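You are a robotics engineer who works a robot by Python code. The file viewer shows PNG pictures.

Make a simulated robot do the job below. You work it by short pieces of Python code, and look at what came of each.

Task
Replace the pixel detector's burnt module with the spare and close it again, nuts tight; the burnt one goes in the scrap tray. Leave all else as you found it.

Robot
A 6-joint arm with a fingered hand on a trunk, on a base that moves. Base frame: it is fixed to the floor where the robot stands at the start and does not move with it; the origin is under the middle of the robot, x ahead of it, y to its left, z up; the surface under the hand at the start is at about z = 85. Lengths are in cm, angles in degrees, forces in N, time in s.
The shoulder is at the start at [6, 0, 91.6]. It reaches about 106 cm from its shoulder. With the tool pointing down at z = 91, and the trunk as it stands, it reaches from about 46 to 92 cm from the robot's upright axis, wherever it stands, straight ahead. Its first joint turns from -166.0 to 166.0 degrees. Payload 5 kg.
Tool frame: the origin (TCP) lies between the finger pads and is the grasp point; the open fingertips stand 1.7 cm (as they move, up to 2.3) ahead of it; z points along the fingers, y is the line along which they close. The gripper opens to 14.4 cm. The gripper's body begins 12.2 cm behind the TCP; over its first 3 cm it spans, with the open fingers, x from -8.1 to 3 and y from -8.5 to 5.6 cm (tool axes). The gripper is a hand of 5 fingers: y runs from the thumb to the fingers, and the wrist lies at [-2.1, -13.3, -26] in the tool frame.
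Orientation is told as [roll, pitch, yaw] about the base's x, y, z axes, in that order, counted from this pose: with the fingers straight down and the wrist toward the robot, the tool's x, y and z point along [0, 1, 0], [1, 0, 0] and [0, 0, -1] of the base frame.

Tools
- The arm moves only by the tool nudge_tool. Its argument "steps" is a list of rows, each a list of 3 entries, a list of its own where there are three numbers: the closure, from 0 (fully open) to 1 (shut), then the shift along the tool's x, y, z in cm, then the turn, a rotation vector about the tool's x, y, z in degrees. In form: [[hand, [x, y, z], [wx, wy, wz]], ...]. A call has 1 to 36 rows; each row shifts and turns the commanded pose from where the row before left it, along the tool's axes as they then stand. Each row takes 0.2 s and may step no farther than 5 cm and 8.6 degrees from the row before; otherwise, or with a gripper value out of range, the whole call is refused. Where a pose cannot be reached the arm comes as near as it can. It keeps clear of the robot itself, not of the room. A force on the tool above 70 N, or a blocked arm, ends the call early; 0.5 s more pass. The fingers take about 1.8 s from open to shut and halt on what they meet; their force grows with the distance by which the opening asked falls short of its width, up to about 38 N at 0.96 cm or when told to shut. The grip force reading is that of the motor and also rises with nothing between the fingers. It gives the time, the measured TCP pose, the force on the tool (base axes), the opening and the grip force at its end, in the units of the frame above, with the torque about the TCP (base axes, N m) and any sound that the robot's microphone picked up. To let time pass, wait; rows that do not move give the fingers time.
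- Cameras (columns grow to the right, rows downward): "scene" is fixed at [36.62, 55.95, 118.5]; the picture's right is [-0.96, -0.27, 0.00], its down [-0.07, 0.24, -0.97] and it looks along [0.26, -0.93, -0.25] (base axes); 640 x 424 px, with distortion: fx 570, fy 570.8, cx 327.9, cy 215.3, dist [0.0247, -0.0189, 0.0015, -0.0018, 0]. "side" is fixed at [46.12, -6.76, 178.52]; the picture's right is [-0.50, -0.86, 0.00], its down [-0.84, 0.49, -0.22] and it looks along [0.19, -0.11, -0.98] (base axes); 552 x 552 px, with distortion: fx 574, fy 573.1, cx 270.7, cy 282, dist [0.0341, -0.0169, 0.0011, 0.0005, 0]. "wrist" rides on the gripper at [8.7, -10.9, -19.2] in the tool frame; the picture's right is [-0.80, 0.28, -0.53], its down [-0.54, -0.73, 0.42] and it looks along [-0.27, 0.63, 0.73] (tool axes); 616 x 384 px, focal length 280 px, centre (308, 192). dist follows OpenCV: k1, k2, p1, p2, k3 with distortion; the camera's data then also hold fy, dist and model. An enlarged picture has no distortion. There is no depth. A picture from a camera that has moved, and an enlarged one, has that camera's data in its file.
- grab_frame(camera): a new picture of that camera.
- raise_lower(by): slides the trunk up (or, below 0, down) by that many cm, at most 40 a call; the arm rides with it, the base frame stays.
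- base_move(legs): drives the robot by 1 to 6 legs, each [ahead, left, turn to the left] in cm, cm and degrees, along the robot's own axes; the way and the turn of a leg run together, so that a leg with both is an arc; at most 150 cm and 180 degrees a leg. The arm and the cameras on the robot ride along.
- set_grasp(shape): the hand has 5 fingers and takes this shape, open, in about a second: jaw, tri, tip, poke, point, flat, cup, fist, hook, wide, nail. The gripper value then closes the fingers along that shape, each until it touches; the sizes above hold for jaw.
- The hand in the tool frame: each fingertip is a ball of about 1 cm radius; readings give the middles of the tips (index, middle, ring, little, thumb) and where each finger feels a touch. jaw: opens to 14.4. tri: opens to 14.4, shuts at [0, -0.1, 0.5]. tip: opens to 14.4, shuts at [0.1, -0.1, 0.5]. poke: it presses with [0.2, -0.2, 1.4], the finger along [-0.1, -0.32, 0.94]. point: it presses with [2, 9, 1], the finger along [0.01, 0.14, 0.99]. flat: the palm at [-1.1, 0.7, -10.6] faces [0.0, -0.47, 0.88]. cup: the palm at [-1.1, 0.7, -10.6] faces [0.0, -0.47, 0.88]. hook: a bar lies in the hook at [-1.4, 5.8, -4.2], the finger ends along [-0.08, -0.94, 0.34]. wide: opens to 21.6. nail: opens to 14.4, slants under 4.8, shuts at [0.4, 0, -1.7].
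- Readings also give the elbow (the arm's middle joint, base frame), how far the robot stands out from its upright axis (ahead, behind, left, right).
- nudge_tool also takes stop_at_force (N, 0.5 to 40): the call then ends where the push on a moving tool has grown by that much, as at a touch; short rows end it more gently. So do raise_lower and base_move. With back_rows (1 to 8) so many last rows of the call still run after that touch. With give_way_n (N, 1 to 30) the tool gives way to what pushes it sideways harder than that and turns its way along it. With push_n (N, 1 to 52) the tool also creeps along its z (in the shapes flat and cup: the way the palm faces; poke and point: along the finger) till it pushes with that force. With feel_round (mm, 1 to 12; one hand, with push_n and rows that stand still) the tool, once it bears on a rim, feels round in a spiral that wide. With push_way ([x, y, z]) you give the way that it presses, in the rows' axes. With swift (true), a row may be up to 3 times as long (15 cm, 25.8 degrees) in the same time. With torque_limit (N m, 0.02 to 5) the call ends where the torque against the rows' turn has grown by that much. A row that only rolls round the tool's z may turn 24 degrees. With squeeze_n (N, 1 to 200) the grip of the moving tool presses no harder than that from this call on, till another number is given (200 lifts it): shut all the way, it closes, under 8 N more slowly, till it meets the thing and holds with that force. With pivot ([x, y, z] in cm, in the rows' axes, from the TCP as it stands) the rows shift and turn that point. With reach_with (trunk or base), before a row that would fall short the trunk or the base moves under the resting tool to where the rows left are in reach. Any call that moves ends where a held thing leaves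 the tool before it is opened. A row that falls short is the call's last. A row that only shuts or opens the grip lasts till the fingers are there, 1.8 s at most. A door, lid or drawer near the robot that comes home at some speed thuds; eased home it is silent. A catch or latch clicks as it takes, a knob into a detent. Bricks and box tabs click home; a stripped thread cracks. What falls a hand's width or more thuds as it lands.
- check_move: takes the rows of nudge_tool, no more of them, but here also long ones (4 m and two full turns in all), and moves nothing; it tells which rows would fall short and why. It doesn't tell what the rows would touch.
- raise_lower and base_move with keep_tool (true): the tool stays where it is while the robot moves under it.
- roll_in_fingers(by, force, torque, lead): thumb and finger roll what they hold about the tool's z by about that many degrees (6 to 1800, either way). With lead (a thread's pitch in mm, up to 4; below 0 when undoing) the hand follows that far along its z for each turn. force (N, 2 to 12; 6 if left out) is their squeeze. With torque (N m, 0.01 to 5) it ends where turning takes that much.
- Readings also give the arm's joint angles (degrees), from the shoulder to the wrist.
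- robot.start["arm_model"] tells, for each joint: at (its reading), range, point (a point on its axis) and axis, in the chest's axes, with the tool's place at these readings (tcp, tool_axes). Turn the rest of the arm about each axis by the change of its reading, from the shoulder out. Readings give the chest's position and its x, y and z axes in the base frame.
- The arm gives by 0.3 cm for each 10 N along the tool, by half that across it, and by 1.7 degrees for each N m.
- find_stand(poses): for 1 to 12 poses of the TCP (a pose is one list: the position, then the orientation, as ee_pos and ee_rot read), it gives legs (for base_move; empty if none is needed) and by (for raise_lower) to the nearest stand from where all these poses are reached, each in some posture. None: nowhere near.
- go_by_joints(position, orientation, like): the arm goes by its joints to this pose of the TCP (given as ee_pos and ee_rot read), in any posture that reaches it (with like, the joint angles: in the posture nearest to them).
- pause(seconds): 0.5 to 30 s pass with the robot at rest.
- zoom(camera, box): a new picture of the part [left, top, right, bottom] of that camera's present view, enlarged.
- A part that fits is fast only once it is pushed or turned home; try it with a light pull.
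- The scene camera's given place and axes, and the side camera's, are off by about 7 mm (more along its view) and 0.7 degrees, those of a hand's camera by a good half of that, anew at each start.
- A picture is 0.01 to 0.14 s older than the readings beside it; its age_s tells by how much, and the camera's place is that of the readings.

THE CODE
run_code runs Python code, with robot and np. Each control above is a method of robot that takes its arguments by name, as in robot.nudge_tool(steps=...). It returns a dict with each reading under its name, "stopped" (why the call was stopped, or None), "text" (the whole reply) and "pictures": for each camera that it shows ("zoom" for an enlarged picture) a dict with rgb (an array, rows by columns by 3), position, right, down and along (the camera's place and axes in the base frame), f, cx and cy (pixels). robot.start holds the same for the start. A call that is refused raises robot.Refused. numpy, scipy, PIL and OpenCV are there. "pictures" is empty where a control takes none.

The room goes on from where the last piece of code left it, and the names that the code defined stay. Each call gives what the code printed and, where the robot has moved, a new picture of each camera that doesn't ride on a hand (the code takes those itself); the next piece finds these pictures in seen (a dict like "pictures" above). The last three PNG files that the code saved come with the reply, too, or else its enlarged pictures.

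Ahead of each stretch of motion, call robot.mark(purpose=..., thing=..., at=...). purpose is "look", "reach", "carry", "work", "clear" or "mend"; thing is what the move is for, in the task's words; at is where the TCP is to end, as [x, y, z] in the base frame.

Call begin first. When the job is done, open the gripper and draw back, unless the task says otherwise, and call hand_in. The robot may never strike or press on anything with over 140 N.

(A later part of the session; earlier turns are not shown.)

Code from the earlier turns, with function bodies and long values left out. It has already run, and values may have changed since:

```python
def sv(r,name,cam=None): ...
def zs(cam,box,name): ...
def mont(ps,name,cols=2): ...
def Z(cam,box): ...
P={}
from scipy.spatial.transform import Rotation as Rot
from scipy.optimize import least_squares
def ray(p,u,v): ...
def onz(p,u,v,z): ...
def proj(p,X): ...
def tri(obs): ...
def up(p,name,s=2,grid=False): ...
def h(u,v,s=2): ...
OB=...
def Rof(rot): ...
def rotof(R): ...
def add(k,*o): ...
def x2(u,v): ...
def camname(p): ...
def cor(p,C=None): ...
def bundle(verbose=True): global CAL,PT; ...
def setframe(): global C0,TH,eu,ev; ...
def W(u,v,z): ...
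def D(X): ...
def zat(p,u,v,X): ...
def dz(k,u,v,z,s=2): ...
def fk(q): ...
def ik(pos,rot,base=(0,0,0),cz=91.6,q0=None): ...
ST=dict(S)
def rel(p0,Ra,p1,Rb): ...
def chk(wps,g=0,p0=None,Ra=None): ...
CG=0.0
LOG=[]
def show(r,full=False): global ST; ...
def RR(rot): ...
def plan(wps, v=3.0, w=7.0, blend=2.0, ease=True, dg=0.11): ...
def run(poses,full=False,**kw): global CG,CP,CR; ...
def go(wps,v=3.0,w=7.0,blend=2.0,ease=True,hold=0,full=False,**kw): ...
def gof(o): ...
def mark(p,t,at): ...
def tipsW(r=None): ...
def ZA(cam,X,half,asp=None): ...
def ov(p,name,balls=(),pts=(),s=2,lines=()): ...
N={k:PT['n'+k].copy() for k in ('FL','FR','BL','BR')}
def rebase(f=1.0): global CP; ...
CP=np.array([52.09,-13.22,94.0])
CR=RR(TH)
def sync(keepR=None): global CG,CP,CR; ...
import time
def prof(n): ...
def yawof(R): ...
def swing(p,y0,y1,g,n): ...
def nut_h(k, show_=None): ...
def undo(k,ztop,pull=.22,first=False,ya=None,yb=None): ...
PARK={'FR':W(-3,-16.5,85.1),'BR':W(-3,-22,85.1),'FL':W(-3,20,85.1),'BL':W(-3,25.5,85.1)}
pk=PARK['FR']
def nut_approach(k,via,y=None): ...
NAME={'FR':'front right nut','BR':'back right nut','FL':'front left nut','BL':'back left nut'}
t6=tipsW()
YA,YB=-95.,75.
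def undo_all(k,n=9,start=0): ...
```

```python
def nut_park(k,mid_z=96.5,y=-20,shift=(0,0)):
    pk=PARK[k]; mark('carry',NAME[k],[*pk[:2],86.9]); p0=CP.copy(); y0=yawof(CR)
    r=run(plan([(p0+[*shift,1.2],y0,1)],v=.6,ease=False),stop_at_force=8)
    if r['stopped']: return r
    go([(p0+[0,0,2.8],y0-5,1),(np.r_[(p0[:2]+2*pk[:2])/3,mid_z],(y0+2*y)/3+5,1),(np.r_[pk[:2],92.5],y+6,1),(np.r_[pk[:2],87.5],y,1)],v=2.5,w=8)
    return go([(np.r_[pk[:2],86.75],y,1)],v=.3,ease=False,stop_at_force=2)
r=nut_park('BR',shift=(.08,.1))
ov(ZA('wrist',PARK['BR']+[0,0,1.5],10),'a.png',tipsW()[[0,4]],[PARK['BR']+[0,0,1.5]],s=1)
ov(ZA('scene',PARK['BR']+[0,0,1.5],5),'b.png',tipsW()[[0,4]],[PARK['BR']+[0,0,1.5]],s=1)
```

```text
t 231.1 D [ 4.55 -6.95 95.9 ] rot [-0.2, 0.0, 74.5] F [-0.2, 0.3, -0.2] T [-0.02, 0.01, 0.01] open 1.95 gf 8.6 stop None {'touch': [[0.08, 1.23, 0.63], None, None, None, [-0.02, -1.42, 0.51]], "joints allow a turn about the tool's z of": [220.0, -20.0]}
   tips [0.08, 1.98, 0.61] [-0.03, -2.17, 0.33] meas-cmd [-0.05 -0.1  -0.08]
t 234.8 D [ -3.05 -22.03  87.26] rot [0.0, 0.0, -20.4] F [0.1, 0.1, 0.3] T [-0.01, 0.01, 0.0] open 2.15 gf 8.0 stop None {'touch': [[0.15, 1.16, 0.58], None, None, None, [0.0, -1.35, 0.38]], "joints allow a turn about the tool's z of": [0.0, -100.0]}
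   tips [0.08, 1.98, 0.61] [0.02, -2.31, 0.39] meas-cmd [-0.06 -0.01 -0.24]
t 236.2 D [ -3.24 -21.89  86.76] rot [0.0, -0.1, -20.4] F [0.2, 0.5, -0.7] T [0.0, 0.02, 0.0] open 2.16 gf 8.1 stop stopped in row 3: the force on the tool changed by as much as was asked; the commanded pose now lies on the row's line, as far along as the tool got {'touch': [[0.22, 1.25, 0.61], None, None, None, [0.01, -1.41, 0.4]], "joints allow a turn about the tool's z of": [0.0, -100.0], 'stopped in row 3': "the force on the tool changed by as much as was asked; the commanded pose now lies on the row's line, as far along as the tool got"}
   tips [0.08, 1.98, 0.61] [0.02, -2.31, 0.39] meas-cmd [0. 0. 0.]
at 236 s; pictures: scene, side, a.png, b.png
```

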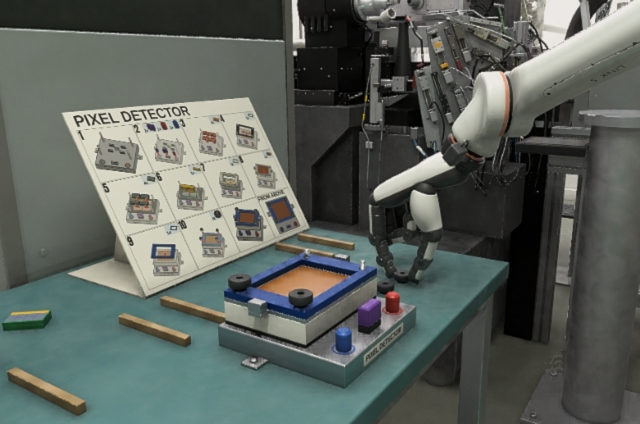

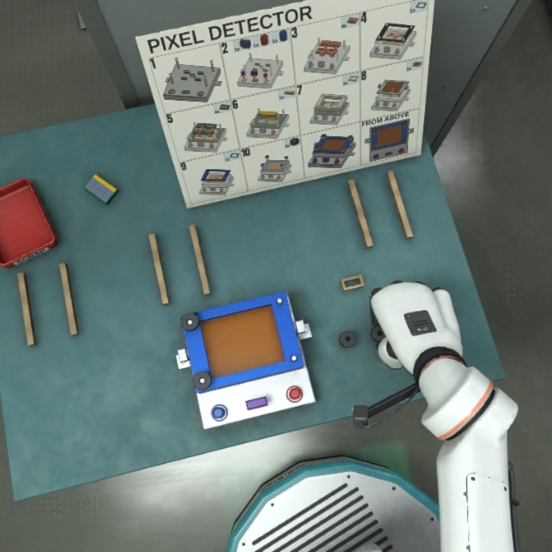

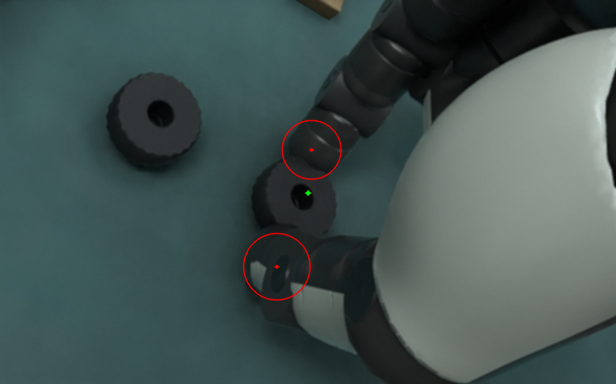

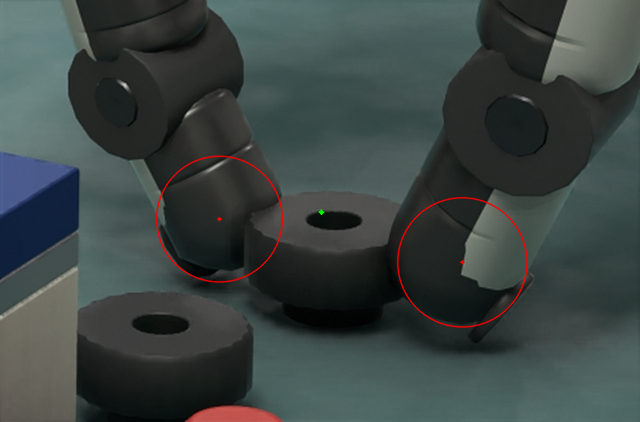

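```python
import re
def run(poses,full=False,**kw):
    global CP,CR,CG
    rows=[];p,R=CP,CR;pp=[CP]
    for p1,R1,g in poses:
        d,w_=rel(p,R,p1,R1); rows.append([float(np.clip(g,0,1)),d,w_]); p,R=np.array(p1,float),R1; pp.append(p)
    assert len(rows)<=36,len(rows)
    r=robot.nudge_tool(steps=rows,**kw)
    CG=poses[-1][2]; m=np.array(r['ee_pos'],float)
    if any(k in kw for k in ('push_n','give_way_n')): CP=m;CR=Rof(r['ee_rot'])
    elif r['stopped']:
        mm=re.search(r'row (\d+)',r['stopped']); i=int(mm.group(1)) if mm else len(rows)
        d=pp[i]-pp[i-1]
        if "row's line" in r['stopped'] and np.linalg.norm(d)>1e-6 and np.allclose(poses[i-1][1],CR,atol=1e-4):
            d/=np.linalg.norm(d); CP=pp[i-1]+d*((m-pp[i-1])@d); CG=poses[i-1][2]
        else: CP=m;CR=Rof(r['ee_rot']); print('   (commanded pose taken from the reading)')
    else: CP,CR=p,R
    return show(r,full)
def show(r,full=False):
    global ST
    ST=dict(r); LOG.append({**{k:v for k,v in r.items() if k!='pictures'},'CP':CP.copy(),'CR':CR.copy()})
    if full: print(r['text'])
    else:
        base={'stopped','clock','ee_pos','ee_rot','force','torque','opening','grip_force','shape','fingertips','joint angles','elbow','trunk travel left (down, up)','robot x, y, heading','stands out','chest position','chest axes','pictures','text',"joints allow a turn about the tool's z of"}
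        print('t',r['clock'],'D',D(r['ee_pos']),'rot',r['ee_rot'],'F',r['force'],'T',r['torque'],'open',r['opening'],'gf',r['grip_force'],'STOP '+r['stopped'][:70] if r['stopped'] else '',{k:v for k,v in r.items() if k not in base and not k.startswith('stopped')})
    print('   tips',r['fingertips'][0],r['fingertips'][4],'meas-cmd',np.array(r['ee_pos'])-CP)
    return r
pk=PARK['BR'];CP=np.r_[pk[:2],86.76];CR=RR(-20)
mark('clear','back right nut',[*pk[:2],91])
run([(CP+[0,0,.15],CR,gof(4.2))])
N['FL'][:2]+=[.05,.03];N['BL'][:2]+=[.05,.03]
nut_approach('FL',[(np.r_[pk[:2],90],-22,gof(4.2)),(np.r_[pk[:2]+[2,5],98],-40,gof(4.2))])
ov(ZA('scene',N['FL']+[0,0,0.5],5),'a.png',tipsW()[[0,4]],[PT['nFL']],s=1);P['w7']=ZA('wrist',N['FL'],12);ov(P['w7'],'b.png',tipsW()[[0,4]],[PT['nFL']])
```

```text
t 237.5 D [ -3.04 -21.88  86.91] rot [0.0, -0.1, -20.3] F [0.5, -0.5, -0.2] T [-0.02, -0.02, 0.02] open 4.47 gf 0.0  {}
   tips [-0.01, 3.22, 0.61] [-0.08, -3.23, 0.34] meas-cmd [-0.01  0.13 -0.  ]
t 241.9 D [-4.33  7.21 95.39] rot [0.1, 0.1, -95.3] F [1.1, -0.7, -0.2] T [-0.03, 0.01, -0.04] open 4.53 gf 0.0  {}
   tips [-0.01, 3.22, 0.61] [-0.08, -3.23, 0.34] meas-cmd [0.11 0.16 0.09]
t 243.0 D [-4.37  6.87 94.16] rot [0.1, 0.1, -95.3] F [0.0, 0.5, -0.2] T [0.02, 0.04, 0.02] open 4.53 gf 0.1  {}
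   tips [-0.01, 3.22, 0.61] [-0.08, -3.23, 0.34] meas-cmd [-0.03 -0.15  0.1 ]
at 243 s; pictures: scene, side, a.png, b.png
```

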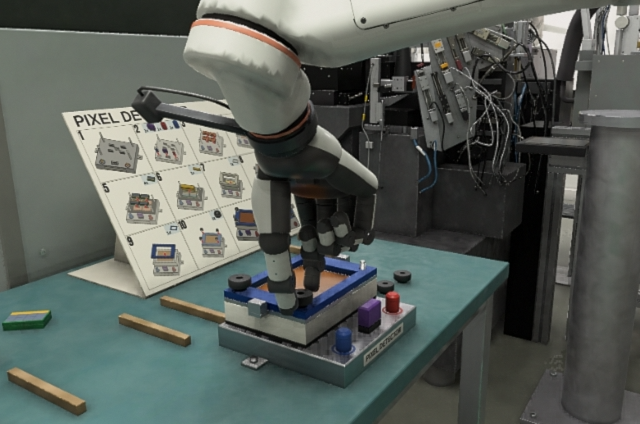

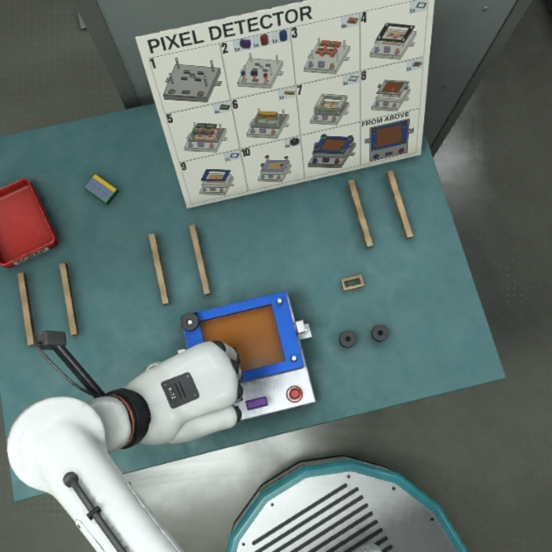

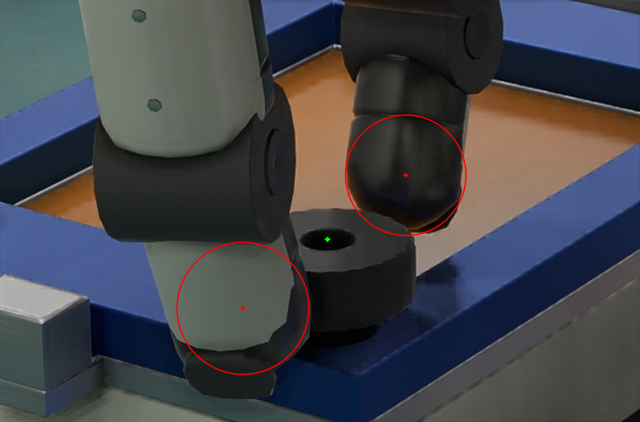

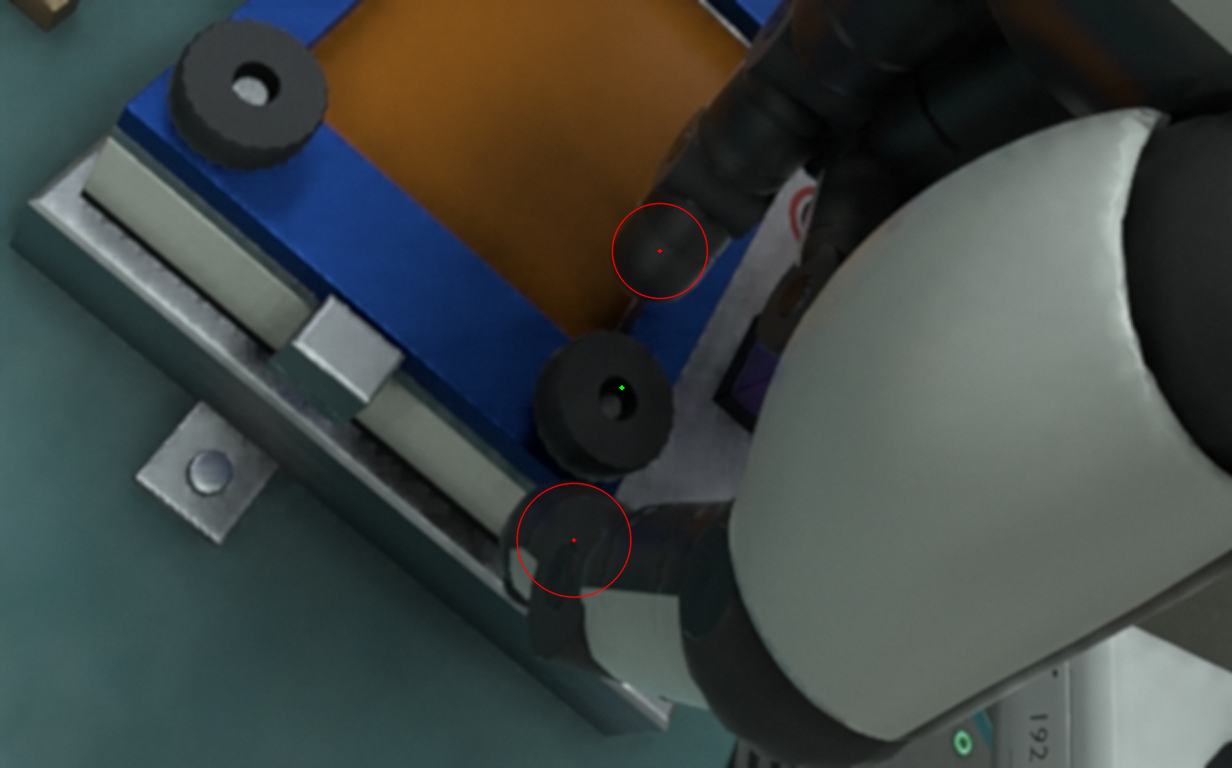

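```python
N['FL'][1]+=.07;N['BL'][1]+=.07
r=undo_all('FL',9)
ov(nut_h('FL'),'a.png',pts=[PT['nFL']+[0,0,d] for d in (0,.5,1)],s=1)
```

```text
t 247.8 D [-4.45  7.11 94.45] rot [-0.4, 0.0, 74.7] F [-1.0, 3.7, 2.3] T [-0.02, 0.04, -0.03] open 2.32 gf 7.8  {'touch': [[0.17, 1.29, 0.74], None, None, None, [0.14, -1.31, 0.74]]}
   tips [0.15, 2.03, 0.59] [0.16, -2.01, 0.41] meas-cmd [-0.04  0.03  0.27]
t 256.4 D [-4.43  7.22 94.35] rot [-0.6, -0.1, 74.6] F [-3.3, 2.4, 2.3] T [0.02, 0.03, -0.04] open 2.12 gf 7.6  {'touch': [[0.28, 1.29, 0.74], None, None, None, [0.05, -1.44, 0.79]]}
   tips [0.08, 1.93, 0.56] [0.08, -2.14, 0.45] meas-cmd [0.01 0.13 0.17]
t 265.7 D [-4.43  7.2  94.33] rot [-0.3, -0.3, 74.4] F [-4.8, 3.4, 1.0] T [0.01, 0.0, -0.05] open 2.22 gf 8.0  {'touch': [[0.14, 1.28, 0.62], None, None, None, [-0.11, -1.34, 0.54]]}
   tips [0.05, 2.1, 0.54] [0.18, -2.31, 0.39] meas-cmd [0.01 0.11 0.15]
t 274.9 D [-4.32  7.12 94.25] rot [-0.5, 0.3, 74.7] F [-1.0, 2.2, 3.0] T [0.0, 0.05, -0.03] open 2.28 gf 8.1  {'touch': [[-0.02, 1.29, 0.57], None, None, None, [0.19, -1.47, 0.52]]}
   tips [0.18, 1.88, 0.66] [0.09, -2.33, 0.41] meas-cmd [0.09 0.   0.06]
t 283.5 D [-4.42  7.09 94.37] rot [-0.5, 0.0, 74.5] F [-1.4, 1.6, 1.8] T [-0.02, -0.03, -0.04] open 2.18 gf 7.9  {'touch': [[0.14, 1.29, 0.62], None, None, None, [0.04, -1.34, 0.5]]}
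   tips [0.17, 2.1, 0.64] [0.08, -2.12, 0.35] meas-cmd [-0.01  0.    0.12]
t 292.1 D [-4.45  7.16 94.51] rot [-0.6, 0.1, 74.6] F [-2.2, 2.8, 1.3] T [-0.06, -0.03, -0.03] open 2.09 gf 8.0  {'touch': [[0.22, 1.32, 0.56], None, None, None, [0.03, -1.43, 0.62]]}
   tips [0.11, 2.01, 0.59] [0.08, -2.28, 0.42] meas-cmd [-0.02  0.08  0.21]
t 300.8 D [-4.51  7.1  94.46] rot [-0.2, -0.1, 74.2] F [-4.2, 3.0, 1.5] T [0.0, 0.01, -0.02] open 2.45 gf 8.0  {'touch': [[-0.12, 1.29, 0.57], None, None, None, [0.15, -1.36, 0.47]]}
   tips [0.11, 2.01, 0.59] [0.18, -2.36, 0.39] meas-cmd [-0.1   0.04  0.1 ]
t 310.1 D [-4.5   6.98 94.59] rot [-0.2, 0.0, 74.4] F [-3.8, 2.1, 1.1] T [0.03, -0.02, -0.06] open 2.07 gf 7.9  {'touch': [[0.01, 1.33, 0.54], None, None, None, [0.18, -1.31, 0.54]]}
   tips [0.12, 2.09, 0.56] [0.0, -2.06, 0.36] meas-cmd [-0.12 -0.08  0.17]
t 319.8 D [-4.41  7.03 94.87] rot [-0.1, 0.0, 74.4] F [0.3, 2.6, -0.5] T [0.05, 0.0, 0.0] open 2.23 gf 7.9  {'mean force': [-0.02, 1.62, 0.11], 'touch': [[0.16, 1.24, 0.56], None, None, None, [-0.02, -1.32, 0.57]]}
   tips [0.14, 2.03, 0.58] [0.12, -2.22, 0.36] meas-cmd [-0.02 -0.06  0.09]
at 320 s; pictures: scene, side, a.png
```

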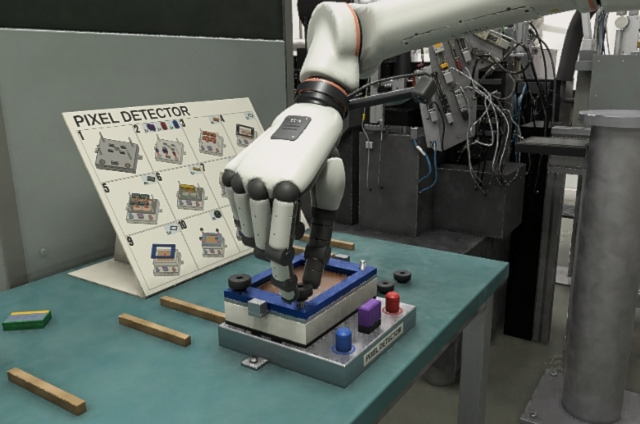

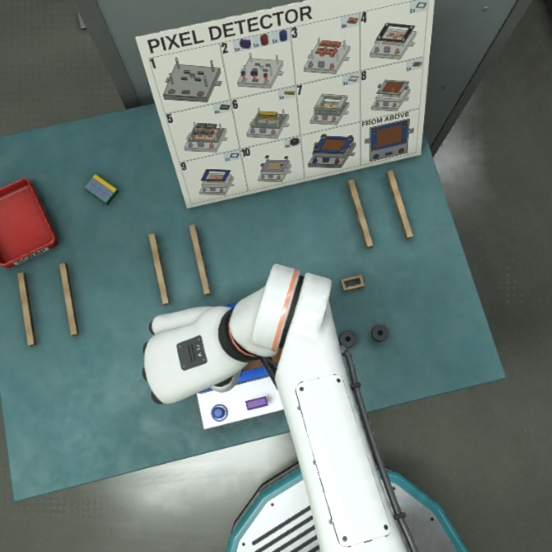

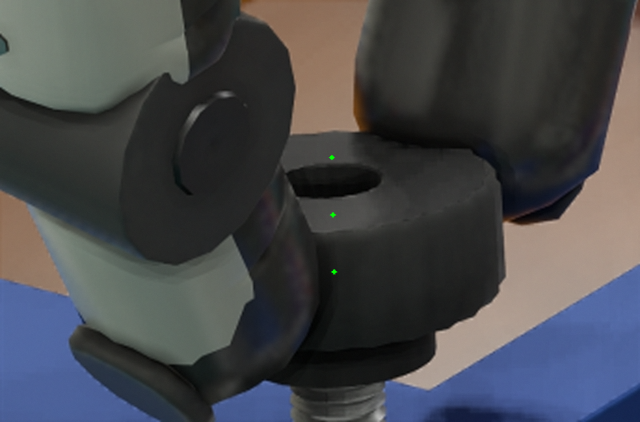

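```python
r=nut_park('FL',shift=(0,.08))
if not r['stopped'] or r['ee_pos'][2]<87.3:
    pk=PARK['FL']
    ov(ZA('scene',pk+[0,0,1.5],5),'c.png',tipsW()[[0,4]],[pk+[0,0,1.5]],s=1)
    assert r['ee_pos'][2]<87.2
    mark('clear','front left nut',[*pk[:2],91])
    run([(CP+[0,0,.15],CR,gof(4.2))])
    N['BL'][0]-=.04
    nut_approach('BL',[(np.r_[pk[:2],90],-22,gof(4.2)),(np.r_[pk[:2]+[1,-1],97.5],-45,gof(4.2))])
    ov(ZA('scene',N['BL']+[0,0,0.5],5),'a.png',tipsW()[[0,4]],[PT['nBL']],s=1);P['w8']=ZA('wrist',N['BL'],12);ov(P['w8'],'b.png',tipsW()[[0,4]],[PT['nBL']])
```

```text
t 320.9 D [-4.27  7.16 96.06] rot [-0.1, 0.1, 74.4] F [-0.7, 0.3, -0.9] T [-0.01, 0.0, 0.01] open 2.23 gf 8.3  {'touch': [[0.19, 1.14, 0.57], None, None, None, [-0.01, -1.38, 0.59]]}
   tips [0.14, 2.03, 0.58] [-0.04, -2.19, 0.44] meas-cmd [ 0.15 -0.06  0.08]
t 324.5 D [-2.78 19.9  87.61] rot [-0.1, -0.2, -20.4] F [1.0, -0.4, 0.1] T [0.03, -0.01, 0.01] open 2.21 gf 7.7  {'touch': [[0.18, 1.25, 0.58], None, None, None, [0.05, -1.37, 0.75]]}
   tips [0.15, 1.94, 0.54] [0.11, -2.22, 0.45] meas-cmd [ 0.18 -0.16  0.11]
t 325.8 D [-2.76 19.98 86.97] rot [-0.2, -0.2, -20.4] F [-0.3, 0.2, 1.6] T [-0.01, 0.0, -0.03] open 2.21 gf 7.9 STOP stopped in row 3: the force on the tool changed by as much as was aske {'touch': [[0.26, 1.2, 0.6], None, None, None, [0.08, -1.38, 0.69]]}
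   tips [0.15, 1.94, 0.54] [0.11, -2.22, 0.45] meas-cmd [ 0.23 -0.09  0.  ]
t 326.5 D [-2.77 20.02 87.14] rot [-0.2, -0.2, -20.4] F [-0.5, -0.1, -0.3] T [0.03, 0.03, -0.03] open 2.28 gf 0.0  {'touch': [[0.18, 1.14, 0.71], None, None, None, [-0.03, -1.42, 0.93]]}
   tips [0.08, 2.13, 0.63] [0.01, -2.4, 0.41] meas-cmd [ 0.23 -0.05  0.02]
t 329.6 D [ 4.59  7.08 95.19] rot [0.0, 0.0, -95.9] F [0.2, 0.3, 0.3] T [0.01, 0.03, 0.0] open 4.02 gf 0.1  {}
   tips [-0.02, 3.14, 0.59] [0.0, -3.24, 0.38] meas-cmd [ 0.08 -0.03 -0.11]
t 330.6 D [ 4.59  6.87 94.15] rot [0.0, 0.0, -95.9] F [0.6, -0.2, 0.1] T [0.01, 0.01, -0.01] open 4.02 gf 0.0  {}
   tips [-0.02, 3.14, 0.59] [0.0, -3.24, 0.38] meas-cmd [ 0.02 -0.23  0.09]
at 331 s; pictures: scene, side, c.png, a.png, b.png
```

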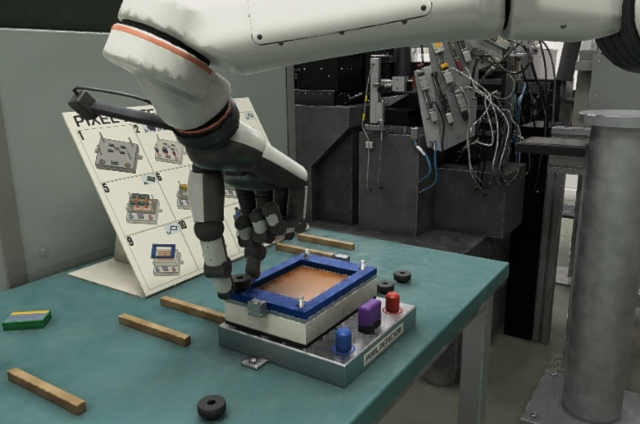

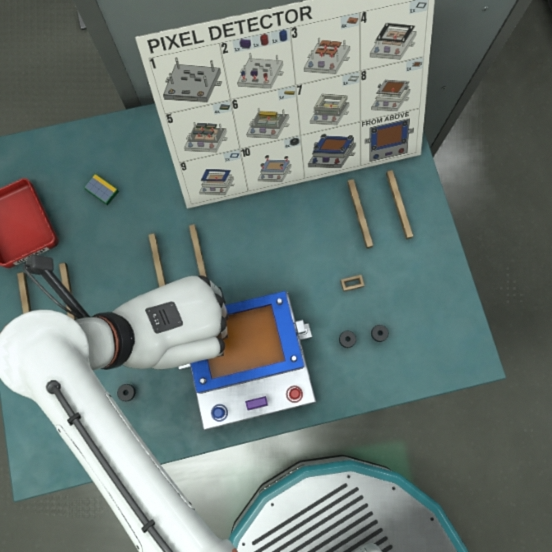

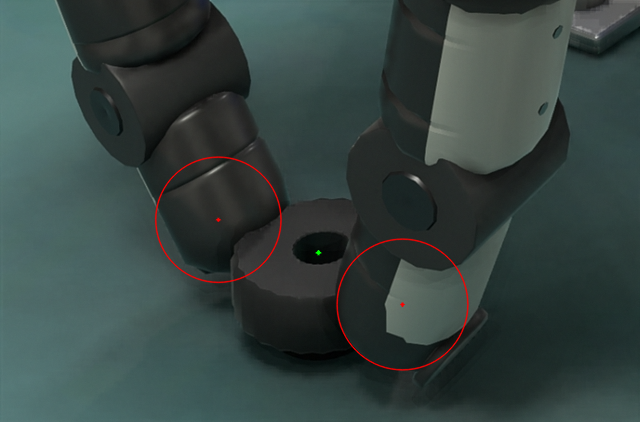

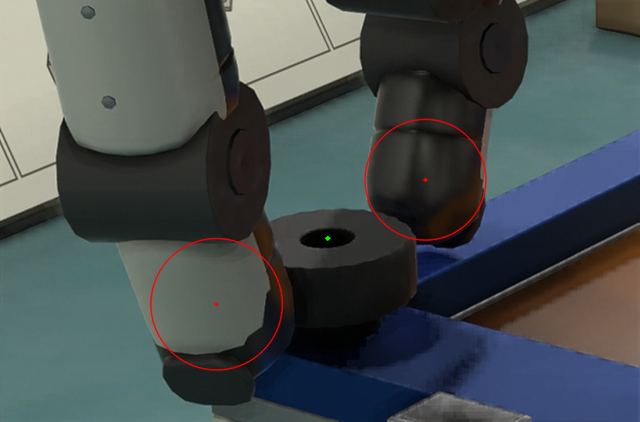

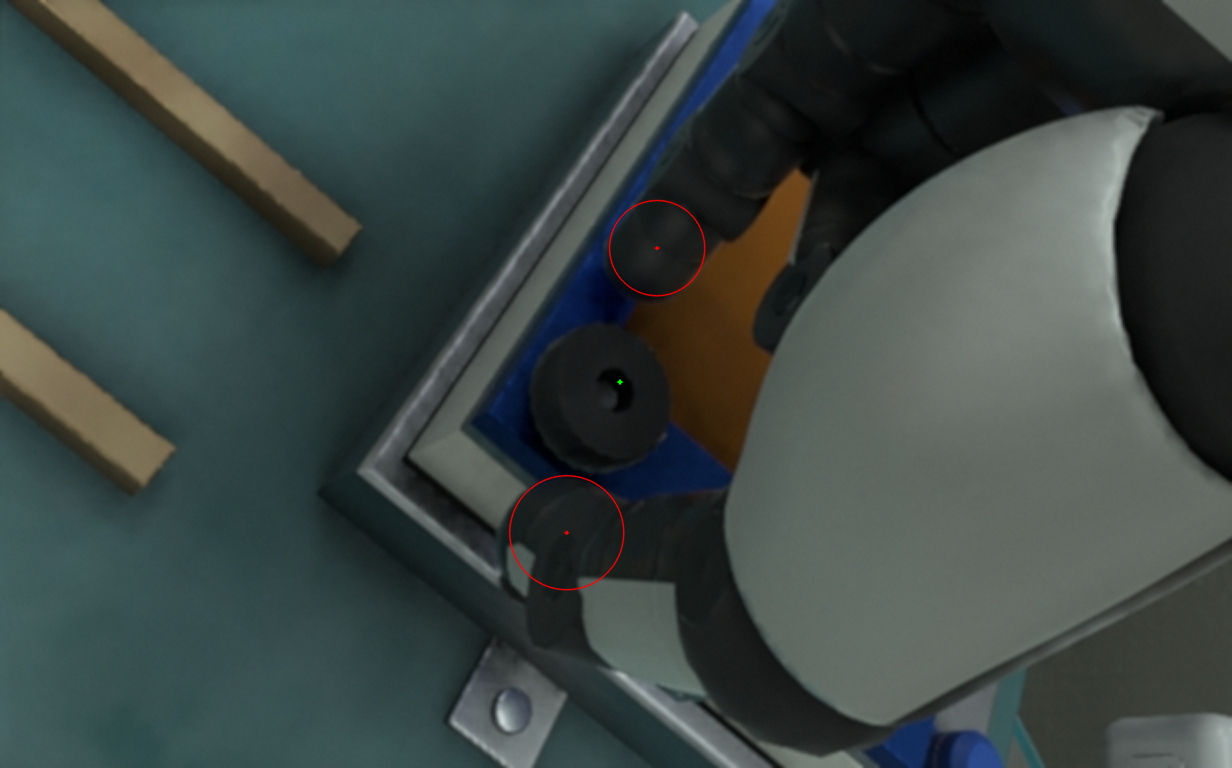

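```python
CR=RR(-95.6)
r=undo_all('BL',9)
ov(nut_h('BL'),'a.png',pts=[PT['nBL']+[0,0,d] for d in (0,.5,1)],s=1)
if not r['stopped'] and r['mean force'][2]>-1.0:
    r=nut_park('BL',shift=(0,.05))
    ov(ZA('wrist',PARK['BL']+[0,0,1.5],10),'b.png',tipsW()[[0,4]],[PARK['BL']+[0,0,1.5]],s=1)
```

```text
t 335.1 D [ 4.7   7.13 94.27] rot [-0.5, -0.1, 74.6] F [-0.8, 4.0, -0.1] T [0.03, 0.0, -0.05] open 1.8 gf 8.2  {'touch': [[0.01, 1.3, 0.68], None, None, None, [0.11, -1.34, 0.71]]}
   tips [0.13, 2.12, 0.54] [0.14, -2.06, 0.35] meas-cmd [ 0.2  -0.01  0.09]
t 344.0 D [ 4.67  7.1  94.31] rot [-0.6, -0.2, 75.0] F [-2.3, 2.8, 0.0] T [0.02, 0.03, -0.01] open 1.97 gf 7.8  {'touch': [[0.12, 1.3, 0.62], None, None, None, [-0.07, -1.41, 0.5]]}
   tips [0.13, 2.12, 0.54] [0.02, -2.22, 0.44] meas-cmd [ 0.16 -0.03  0.13]
t 352.3 D [ 4.69  7.13 94.38] rot [-0.5, -0.2, 75.0] F [-1.5, 3.4, 2.2] T [-0.01, 0.0, -0.02] open 2.04 gf 8.1  {'touch': [[0.12, 1.29, 0.66], None, None, None, [-0.03, -1.41, 0.61]]}
   tips [0.13, 2.12, 0.54] [0.02, -2.22, 0.44] meas-cmd [ 0.19 -0.01  0.2 ]
t 361.3 D [ 4.72  7.   94.26] rot [-0.4, -0.2, 74.5] F [1.3, 3.1, 0.7] T [0.04, -0.01, -0.01] open 2.19 gf 8.0  {'touch': [[-0.1, 1.43, 0.6], None, None, None, [0.16, -1.21, 0.45]]}
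   tips [0.0, 2.25, 0.56] [0.02, -2.22, 0.44] meas-cmd [ 0.18 -0.14  0.07]
t 369.3 D [ 4.52  7.18 94.42] rot [-0.5, -0.1, 74.9] F [0.0, 3.7, 1.4] T [0.05, -0.04, 0.01] open 1.99 gf 7.4  {'touch': [[0.0, 1.25, 0.58], None, None, None, [-0.1, -1.33, 0.5]]}
   tips [-0.01, 1.97, 0.58] [0.02, -2.22, 0.44] meas-cmd [0.04 0.09 0.17]
t 378.8 D [ 4.55  7.16 94.42] rot [-0.6, -0.4, 74.4] F [0.4, 2.9, 0.7] T [0.04, -0.04, -0.01] open 2.28 gf 8.1  {'touch': [[0.29, 1.31, 0.52], None, None, None, [0.03, -1.33, 0.53]]}
   tips [0.09, 2.14, 0.55] [0.1, -2.22, 0.37] meas-cmd [0.06 0.06 0.12]
t 387.2 D [ 4.67  7.06 94.4 ] rot [-0.5, 0.0, 74.5] F [0.2, 1.6, 1.6] T [0.02, 0.01, -0.03] open 2.15 gf 8.5  {'touch': [[0.25, 1.39, 0.56], None, None, None, [-0.08, -1.33, 0.47]]}
   tips [0.09, 2.14, 0.55] [0.1, -2.22, 0.37] meas-cmd [ 0.15 -0.07  0.04]
t 395.1 D [ 4.7   7.04 94.52] rot [-0.5, 0.0, 74.5] F [0.5, 2.1, 1.0] T [-0.01, 0.01, -0.03] open 2.15 gf 8.2  {'touch': [[-0.05, 1.38, 0.62], None, None, None, [0.19, -1.24, 0.47]]}
   tips [0.09, 2.14, 0.55] [-0.01, -2.18, 0.42] meas-cmd [ 0.17 -0.1   0.1 ]
t 404.0 D [ 4.71  7.1  94.87] rot [0.0, -0.1, 74.5] F [0.9, 2.5, 0.0] T [0.02, -0.03, 0.01] open 2.06 gf 7.9  {'mean force': [0.43, 2.34, 0.22], 'touch': [[0.09, 1.2, 0.61], None, None, None, [-0.02, -1.41, 0.61]]}
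   tips [0.08, 1.97, 0.68] [-0.01, -2.18, 0.42] meas-cmd [ 0.2  -0.05  0.09]
t 405.0 D [ 4.62  6.86 96.01] rot [0.0, 0.0, 74.5] F [0.0, 0.2, -0.5] T [-0.05, -0.01, 0.02] open 2.06 gf 7.8  {'touch': [[0.11, 1.16, 0.57], None, None, None, [-0.03, -1.41, 0.65]]}
   tips [0.12, 1.8, 0.56] [0.08, -2.3, 0.41] meas-cmd [ 0.04 -0.3   0.03]
t 408.6 D [-2.64 25.47 87.33] rot [-0.2, -0.1, -20.6] F [-0.9, 0.2, -0.3] T [0.03, -0.02, 0.0] open 2.06 gf 7.6  {'touch': [[0.1, 1.05, 0.6], None, None, None, [-0.03, -1.52, 0.61]]}
   tips [0.12, 1.8, 0.56] [0.08, -2.3, 0.41] meas-cmd [ 0.34 -0.14 -0.17]
t 409.4 D [-2.67 25.5  87.04] rot [-0.2, -0.2, -20.6] F [0.8, -0.2, 1.8] T [0.01, 0.04, 0.01] open 2.06 gf 8.3  {'touch': [[0.11, 1.08, 0.66], None, None, None, [-0.06, -1.44, 0.46]]}
   tips [0.12, 1.8, 0.56] [0.08, -2.3, 0.41] meas-cmd [ 0.32 -0.1   0.29]
at 409 s; pictures: scene, side, a.png, b.png
```

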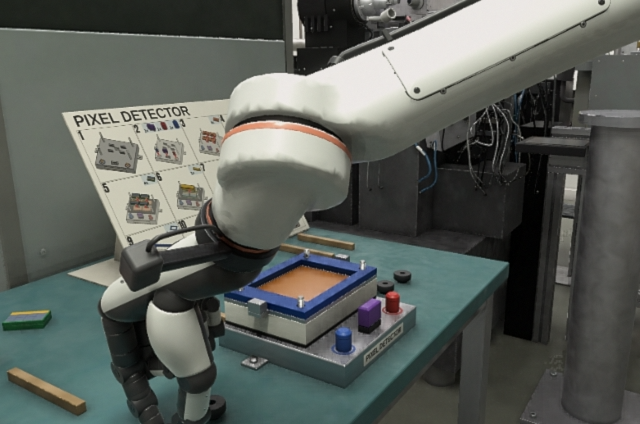

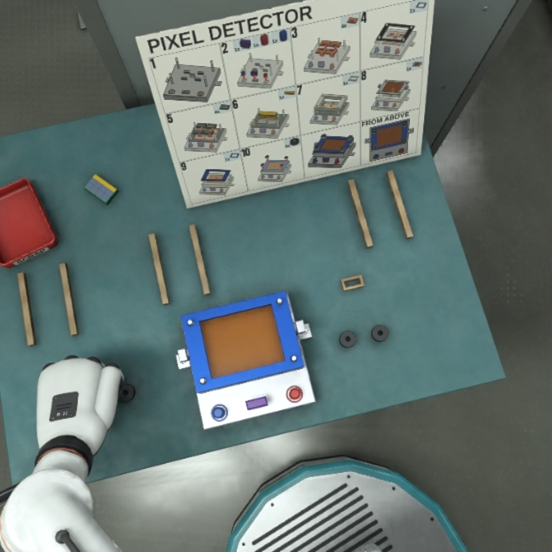

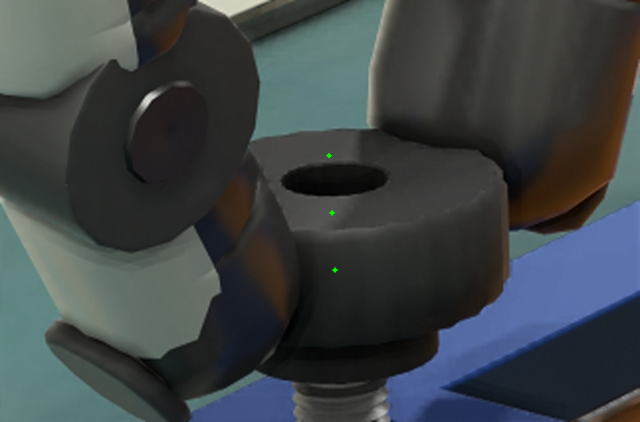

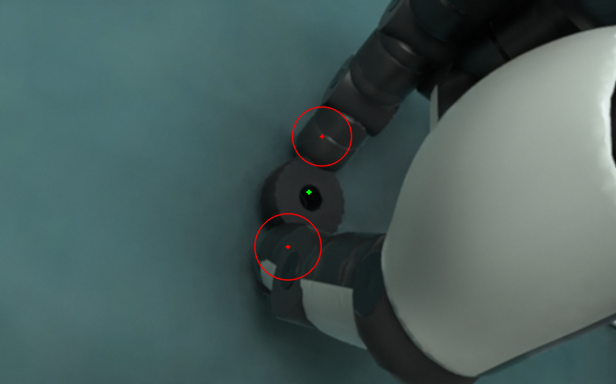

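```python
r=robot.check_move(steps=[[1,[0,0,0],[0,0,0]]]); print({k:v for k,v in r.items() if k not in('pictures',)})
print(tipsW(), np.array([CP+CR@np.array(t) for t in ST['fingertips']]))
P['det2']=Z('side',[170,280,320,400]); up(P['det2'],'a.png')
P['sdet2']=Z('scene',[215,240,385,330]); up(P['sdet2'],'b.png')
```

```text
{'stopped': None, 'text': 'every row is in reach\nfingertips at the last pose, as now bent (base frame): [[64.8, 16.7, 86.2], [62.3, 16.3, 95.1], [61.2, 14.1, 96.1], [60.4, 12.7, 96.8], [60.9, 18.1, 86.4]]', 'every row is in reach': '', 'fingertips at the last pose, as now bent (base frame)': [[64.8, 16.7, 86.2], [62.3, 16.3, 95.1], [61.2, 14.1, 96.1], [60.4, 12.7, 96.8], [60.9, 18.1, 86.4]]}
[[64.74 16.75 86.49]
 [62.26 16.29 95.26]
 [61.16 14.13 96.31]
 [60.37 12.77 97.05]
 [60.89 18.15 86.62]] [[64.42 16.86 86.19]
 [61.97 16.34 94.97]
 [60.89 14.17 96.01]
 [60.12 12.79 96.75]
 [60.56 18.23 86.34]]
at 409 s; pictures: scene, side, a.png, b.png
```

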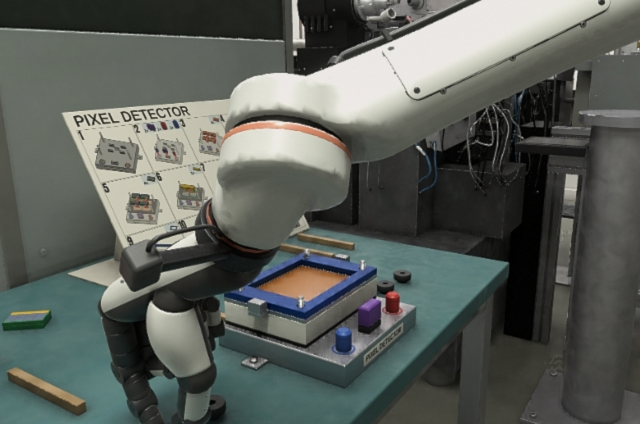

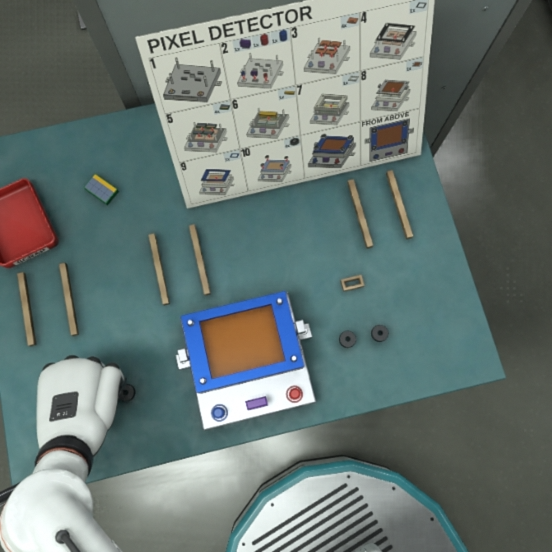

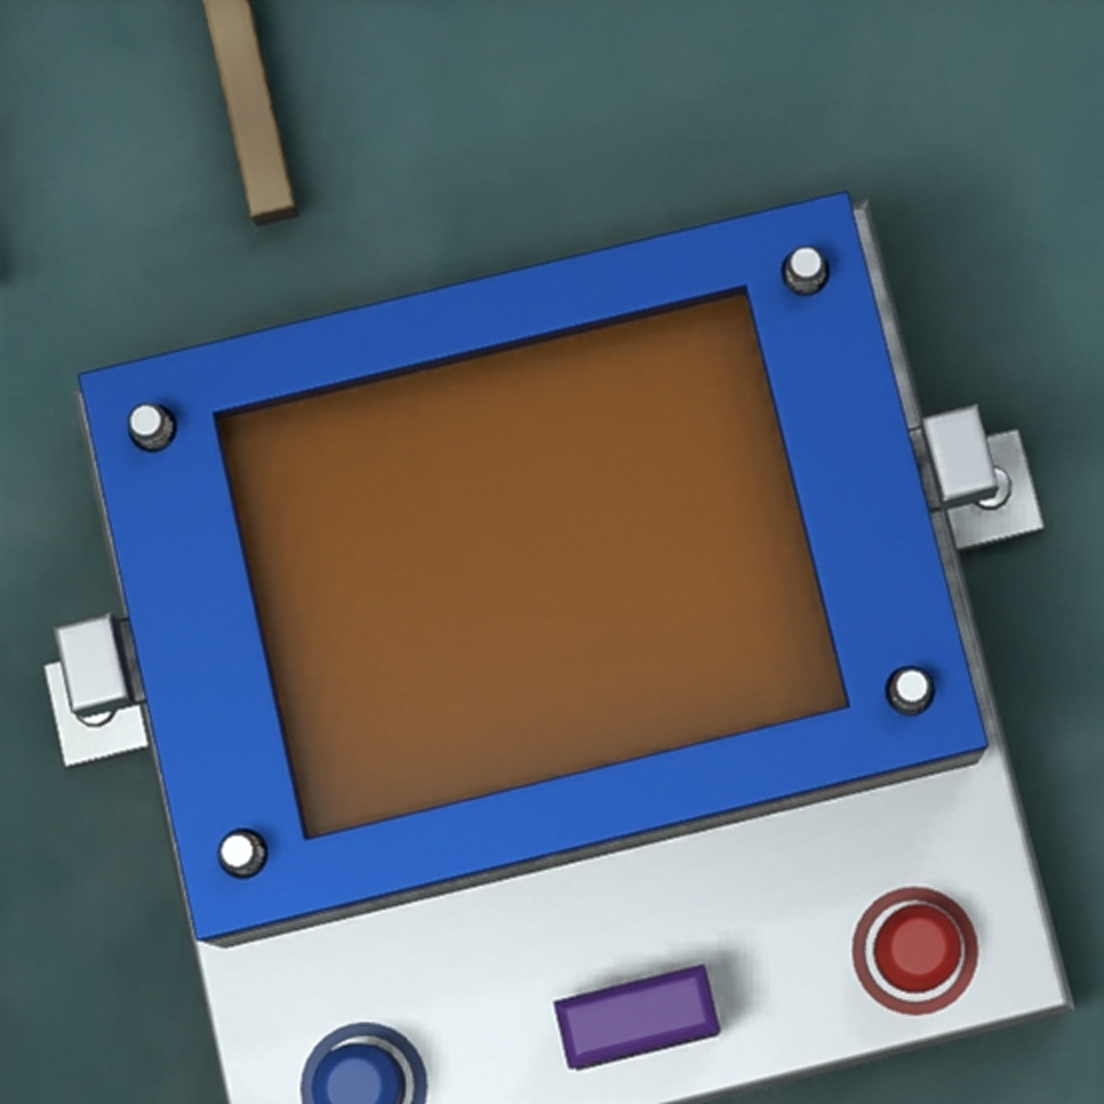

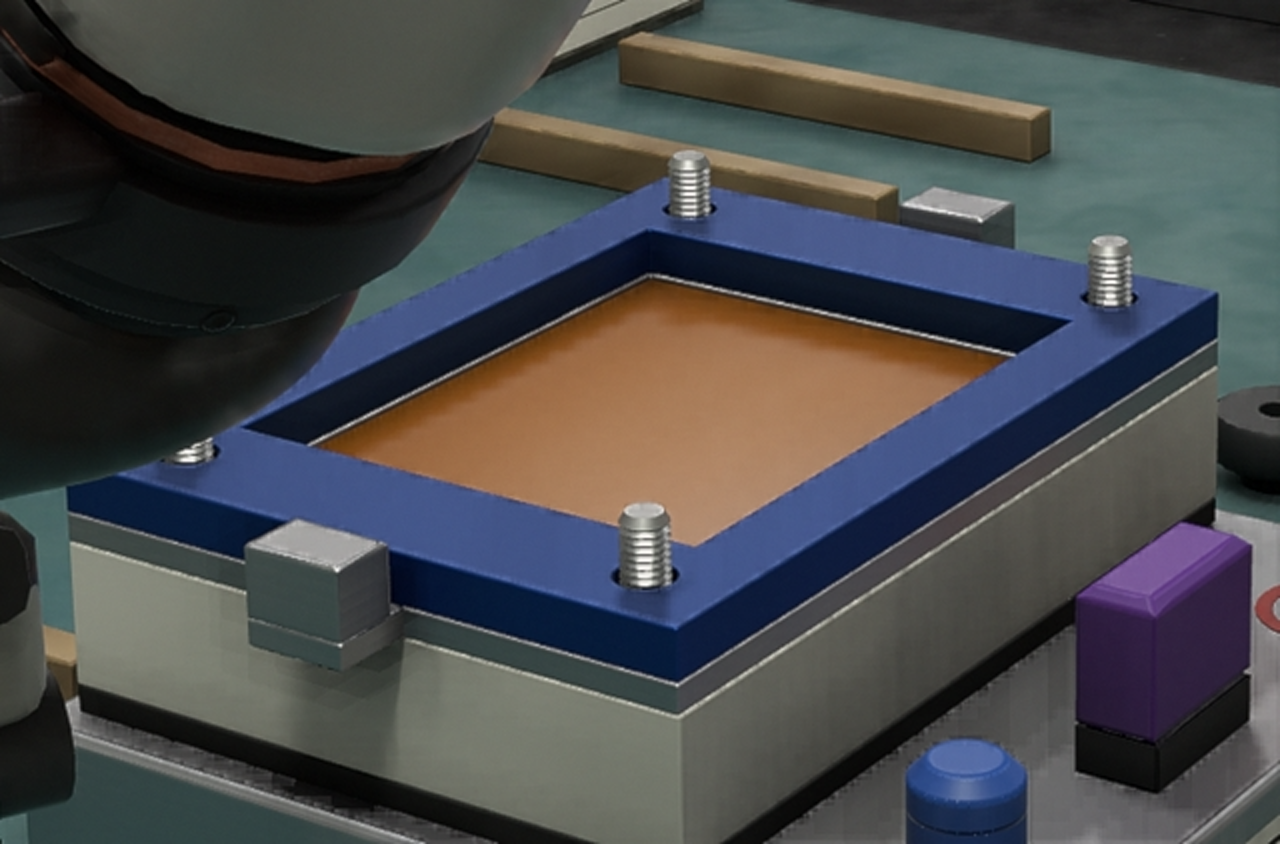

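```python
KEY='fingertips at the last pose, as now bent (base frame)'
def getcmd(verbose=True):
    global CP,CR
    rng=np.random.default_rng(1); tp=np.array(ST['fingertips']); obs=[]
    home=np.array([68,-6,100.])
    tg=[CP+rng.uniform(-.3,.3,3)+[0,0,.3] for _ in range(3)]+[home+[a*7,b*20,c*7]+rng.uniform(-1,1,3) for a,b,c in [(1,1,1),(1,-1,1),(-1,1,1),(-1,-1,-1),(1,1,-1),(1,-1,-1)]]
    for t in tg:
        d=CR.T@(t-CP); r=robot.check_move(steps=[[1,list(map(float,d)),[0,0,0]]])
        if 'every row is in reach' in r and KEY in r: obs.append((d,np.array(r[KEY])))
    def f(x):
        R=Rot.from_rotvec(x[3:]).as_matrix()@CR; return np.concatenate([((CP+x[:3]+(d+tp)@R.T)-o).ravel() for d,o in obs])
    s=least_squares(f,np.zeros(6)); CP=CP+s.x[:3]; CR=Rot.from_rotvec(s.x[3:]).as_matrix()@CR
    if verbose: print('   cmd fix',s.x[:3],np.degrees(s.x[3:]),'n',len(obs),'rms %.3f'%np.sqrt(np.mean(s.fun**2)))
t0=time.time();getcmd();print(time.time()-t0,D(CP),rotof(CR))
OB['tFL']=[('det2',237.5,850.5),('sdet2',644,509)];OB['tFR']=[('det2',911.5,685.5),('sdet2',1110,240.5)];OB['tBR']=[('det2',805,262),('sdet2',689,155)]
for k in ('tFL','tFR','tBR'): print(k,D(tri([(cor(P[c]),*h(u,v)) for c,u,v in OB[k]])[0]))
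for a,b in [((563,1007),(1105,590)),((575,1057),(1150,596)),((711,1025),(1232,535)),((699,974),(1187,524))]:
    X,e=tri([(cor(P['det2']),*h(*a)),(cor(P['sdet2']),*h(*b))]);print('plug',D(X),e)
print([dz('det2',*a,90.9) for a in [(554,1001),(703,965),(720,1033),(571,1068)]])
print('frame',[dz('det2',*a,92.22) for a in [(79,375),(849,191),(987,746),(197,939)]])
```

```text
cmd fix [ 0.35 -0.11  0.1 ] [-0.02 -0.13 -0.68] n 9 rms 0.043
1.8941493034362793 [-2.64 25.49 86.85] [  0.03  -0.13 -20.68]
tFL [-4.48  6.97 93.3 ]
tFR [-4.48 -6.98 93.3 ]
tBR [ 4.49 -6.98 93.3 ]
plug [-9.04  1.36 90.96] [0.1, 0.1]
plug [-9.98  1.4  91.09] [0.01, 0.01]
plug [-9.96 -1.42 91.06] [0.07, 0.07]
plug [-9.   -1.47 91.02] [0.04, 0.04]
[array([-8.79,  1.56, 90.9 ]), array([-8.81, -1.57, 90.9 ]), array([-10.22,  -1.59,  90.9 ]), array([-10.18,   1.53,  90.9 ])]
frame [array([ 5.95,  8.24, 92.22]), array([ 5.96, -8.29, 92.22]), array([-5.95, -8.24, 92.22]), array([-5.93,  8.25, 92.22])]
at 409 s; pictures: scene, side
```

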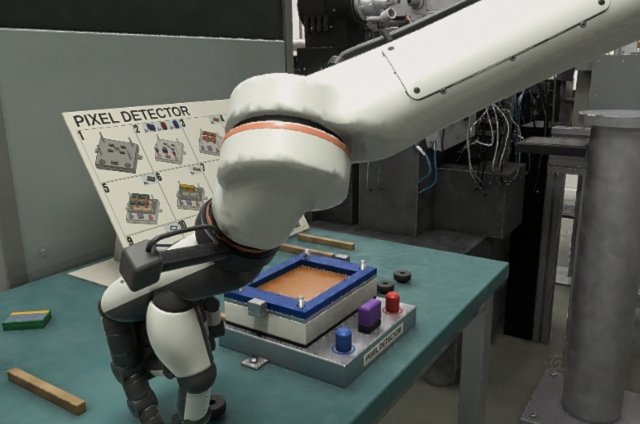

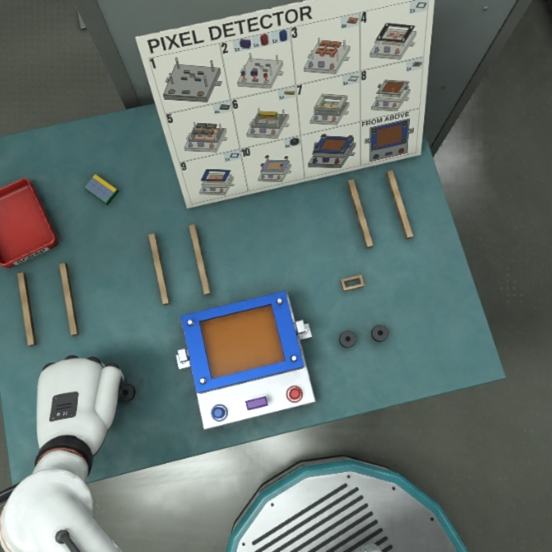

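```python
_run=run
def run(poses,full=False,**kw):
    r=_run(poses,full,**kw); 
    if AUTO: getcmd(False)
    return r
AUTO=True
pk=CP.copy()
mark('clear','back left nut',[*pk[:2],92])
run([(CP,CR,gof(4.4))])
go([(pk+[0,0,3],-20,gof(4.4)),(W(-1.5,17,99),TH,gof(9))],v=3,dg=None) if False else go([(pk+[0,0,3],-20,gof(4.4)),(W(-1.5,17,99),TH,gof(9))],v=3)
mark('reach','blue clamp frame',W(0,0,92.6))
show(robot.set_grasp(shape='tri'));CG=0.0
print(ST['fingertips'])
go([(W(0,3,98),TH,gof(13.0)),(W(0.1,0,95.3),TH,gof(12.9))],v=2.8,hold=2)
print(ST['fingertips'])
t=tipsW();P['s9']=ZA('scene',W(0,0,94),12);P['w9']=ZA('wrist',W(0,0,92),20)
ov(P['s9'],'a.png',t[[0,1,4]]);ov(P['w9'],'b.png',t[[0,1,4]],[W(a*4.48,b*6.975,93.3) for a in (1,-1) for b in (1,-1)])
```

```text
t 411.1 D [-2.75 25.46 86.9 ] rot [-0.2, -0.1, -20.6] F [-0.6, 0.2, -0.9] T [0.01, 0.0, -0.06] open 4.61 gf 0.1  {'mean force': [0.23, 0.17, 0.58]}
   tips [-0.01, 3.3, 0.64] [-0.05, -3.27, 0.38] meas-cmd [-0.12  0.01  0.05]
t 413.2 D [-1.59 16.95 99.01] rot [0.0, 0.3, -17.0] F [0.3, 0.0, 0.5] T [0.0, -0.01, 0.05] open 8.85 gf 0.1  {}
   tips [0.01, 5.42, 0.61] [-0.03, -5.65, 0.38] meas-cmd [-0.1  -0.03  0.01]
t 414.1 D [-1.58 16.97 98.97] rot [-0.1, 0.3, -17.0] F [0.2, 1.1, 0.9] T [0.01, 0.0, 0.0] open 13.19 gf 0.0  {}
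   tips [1.21, 8.08, 0.44] [0.04, -8.25, 0.21] meas-cmd [-0.08  0.01 -0.02]
[[1.21, 8.08, 0.44], [-1.32, 7.57, 0.61], [-3.48, -1.02, -7.82], [-5.19, -1.16, -8.84], [0.04, -8.25, 0.21]]
t 416.6 D [ 0.16 -0.09 95.36] rot [-0.2, 0.1, -16.8] F [0.6, 0.3, -1.2] T [-0.03, 0.01, -0.01] open 12.87 gf 0.2  {'mean force': [0.37, -0.33, -0.35]}
   tips [1.25, 7.39, 0.64] [0.01, -7.59, 0.47] meas-cmd [ 0.03 -0.11  0.06]
[[1.25, 7.39, 0.64], [-1.18, 7.38, 0.54], [-3.48, -1.02, -7.82], [-5.05, -1.2, -8.76], [0.01, -7.59, 0.47]]
at 417 s; pictures: scene, side, a.png, b.png
```

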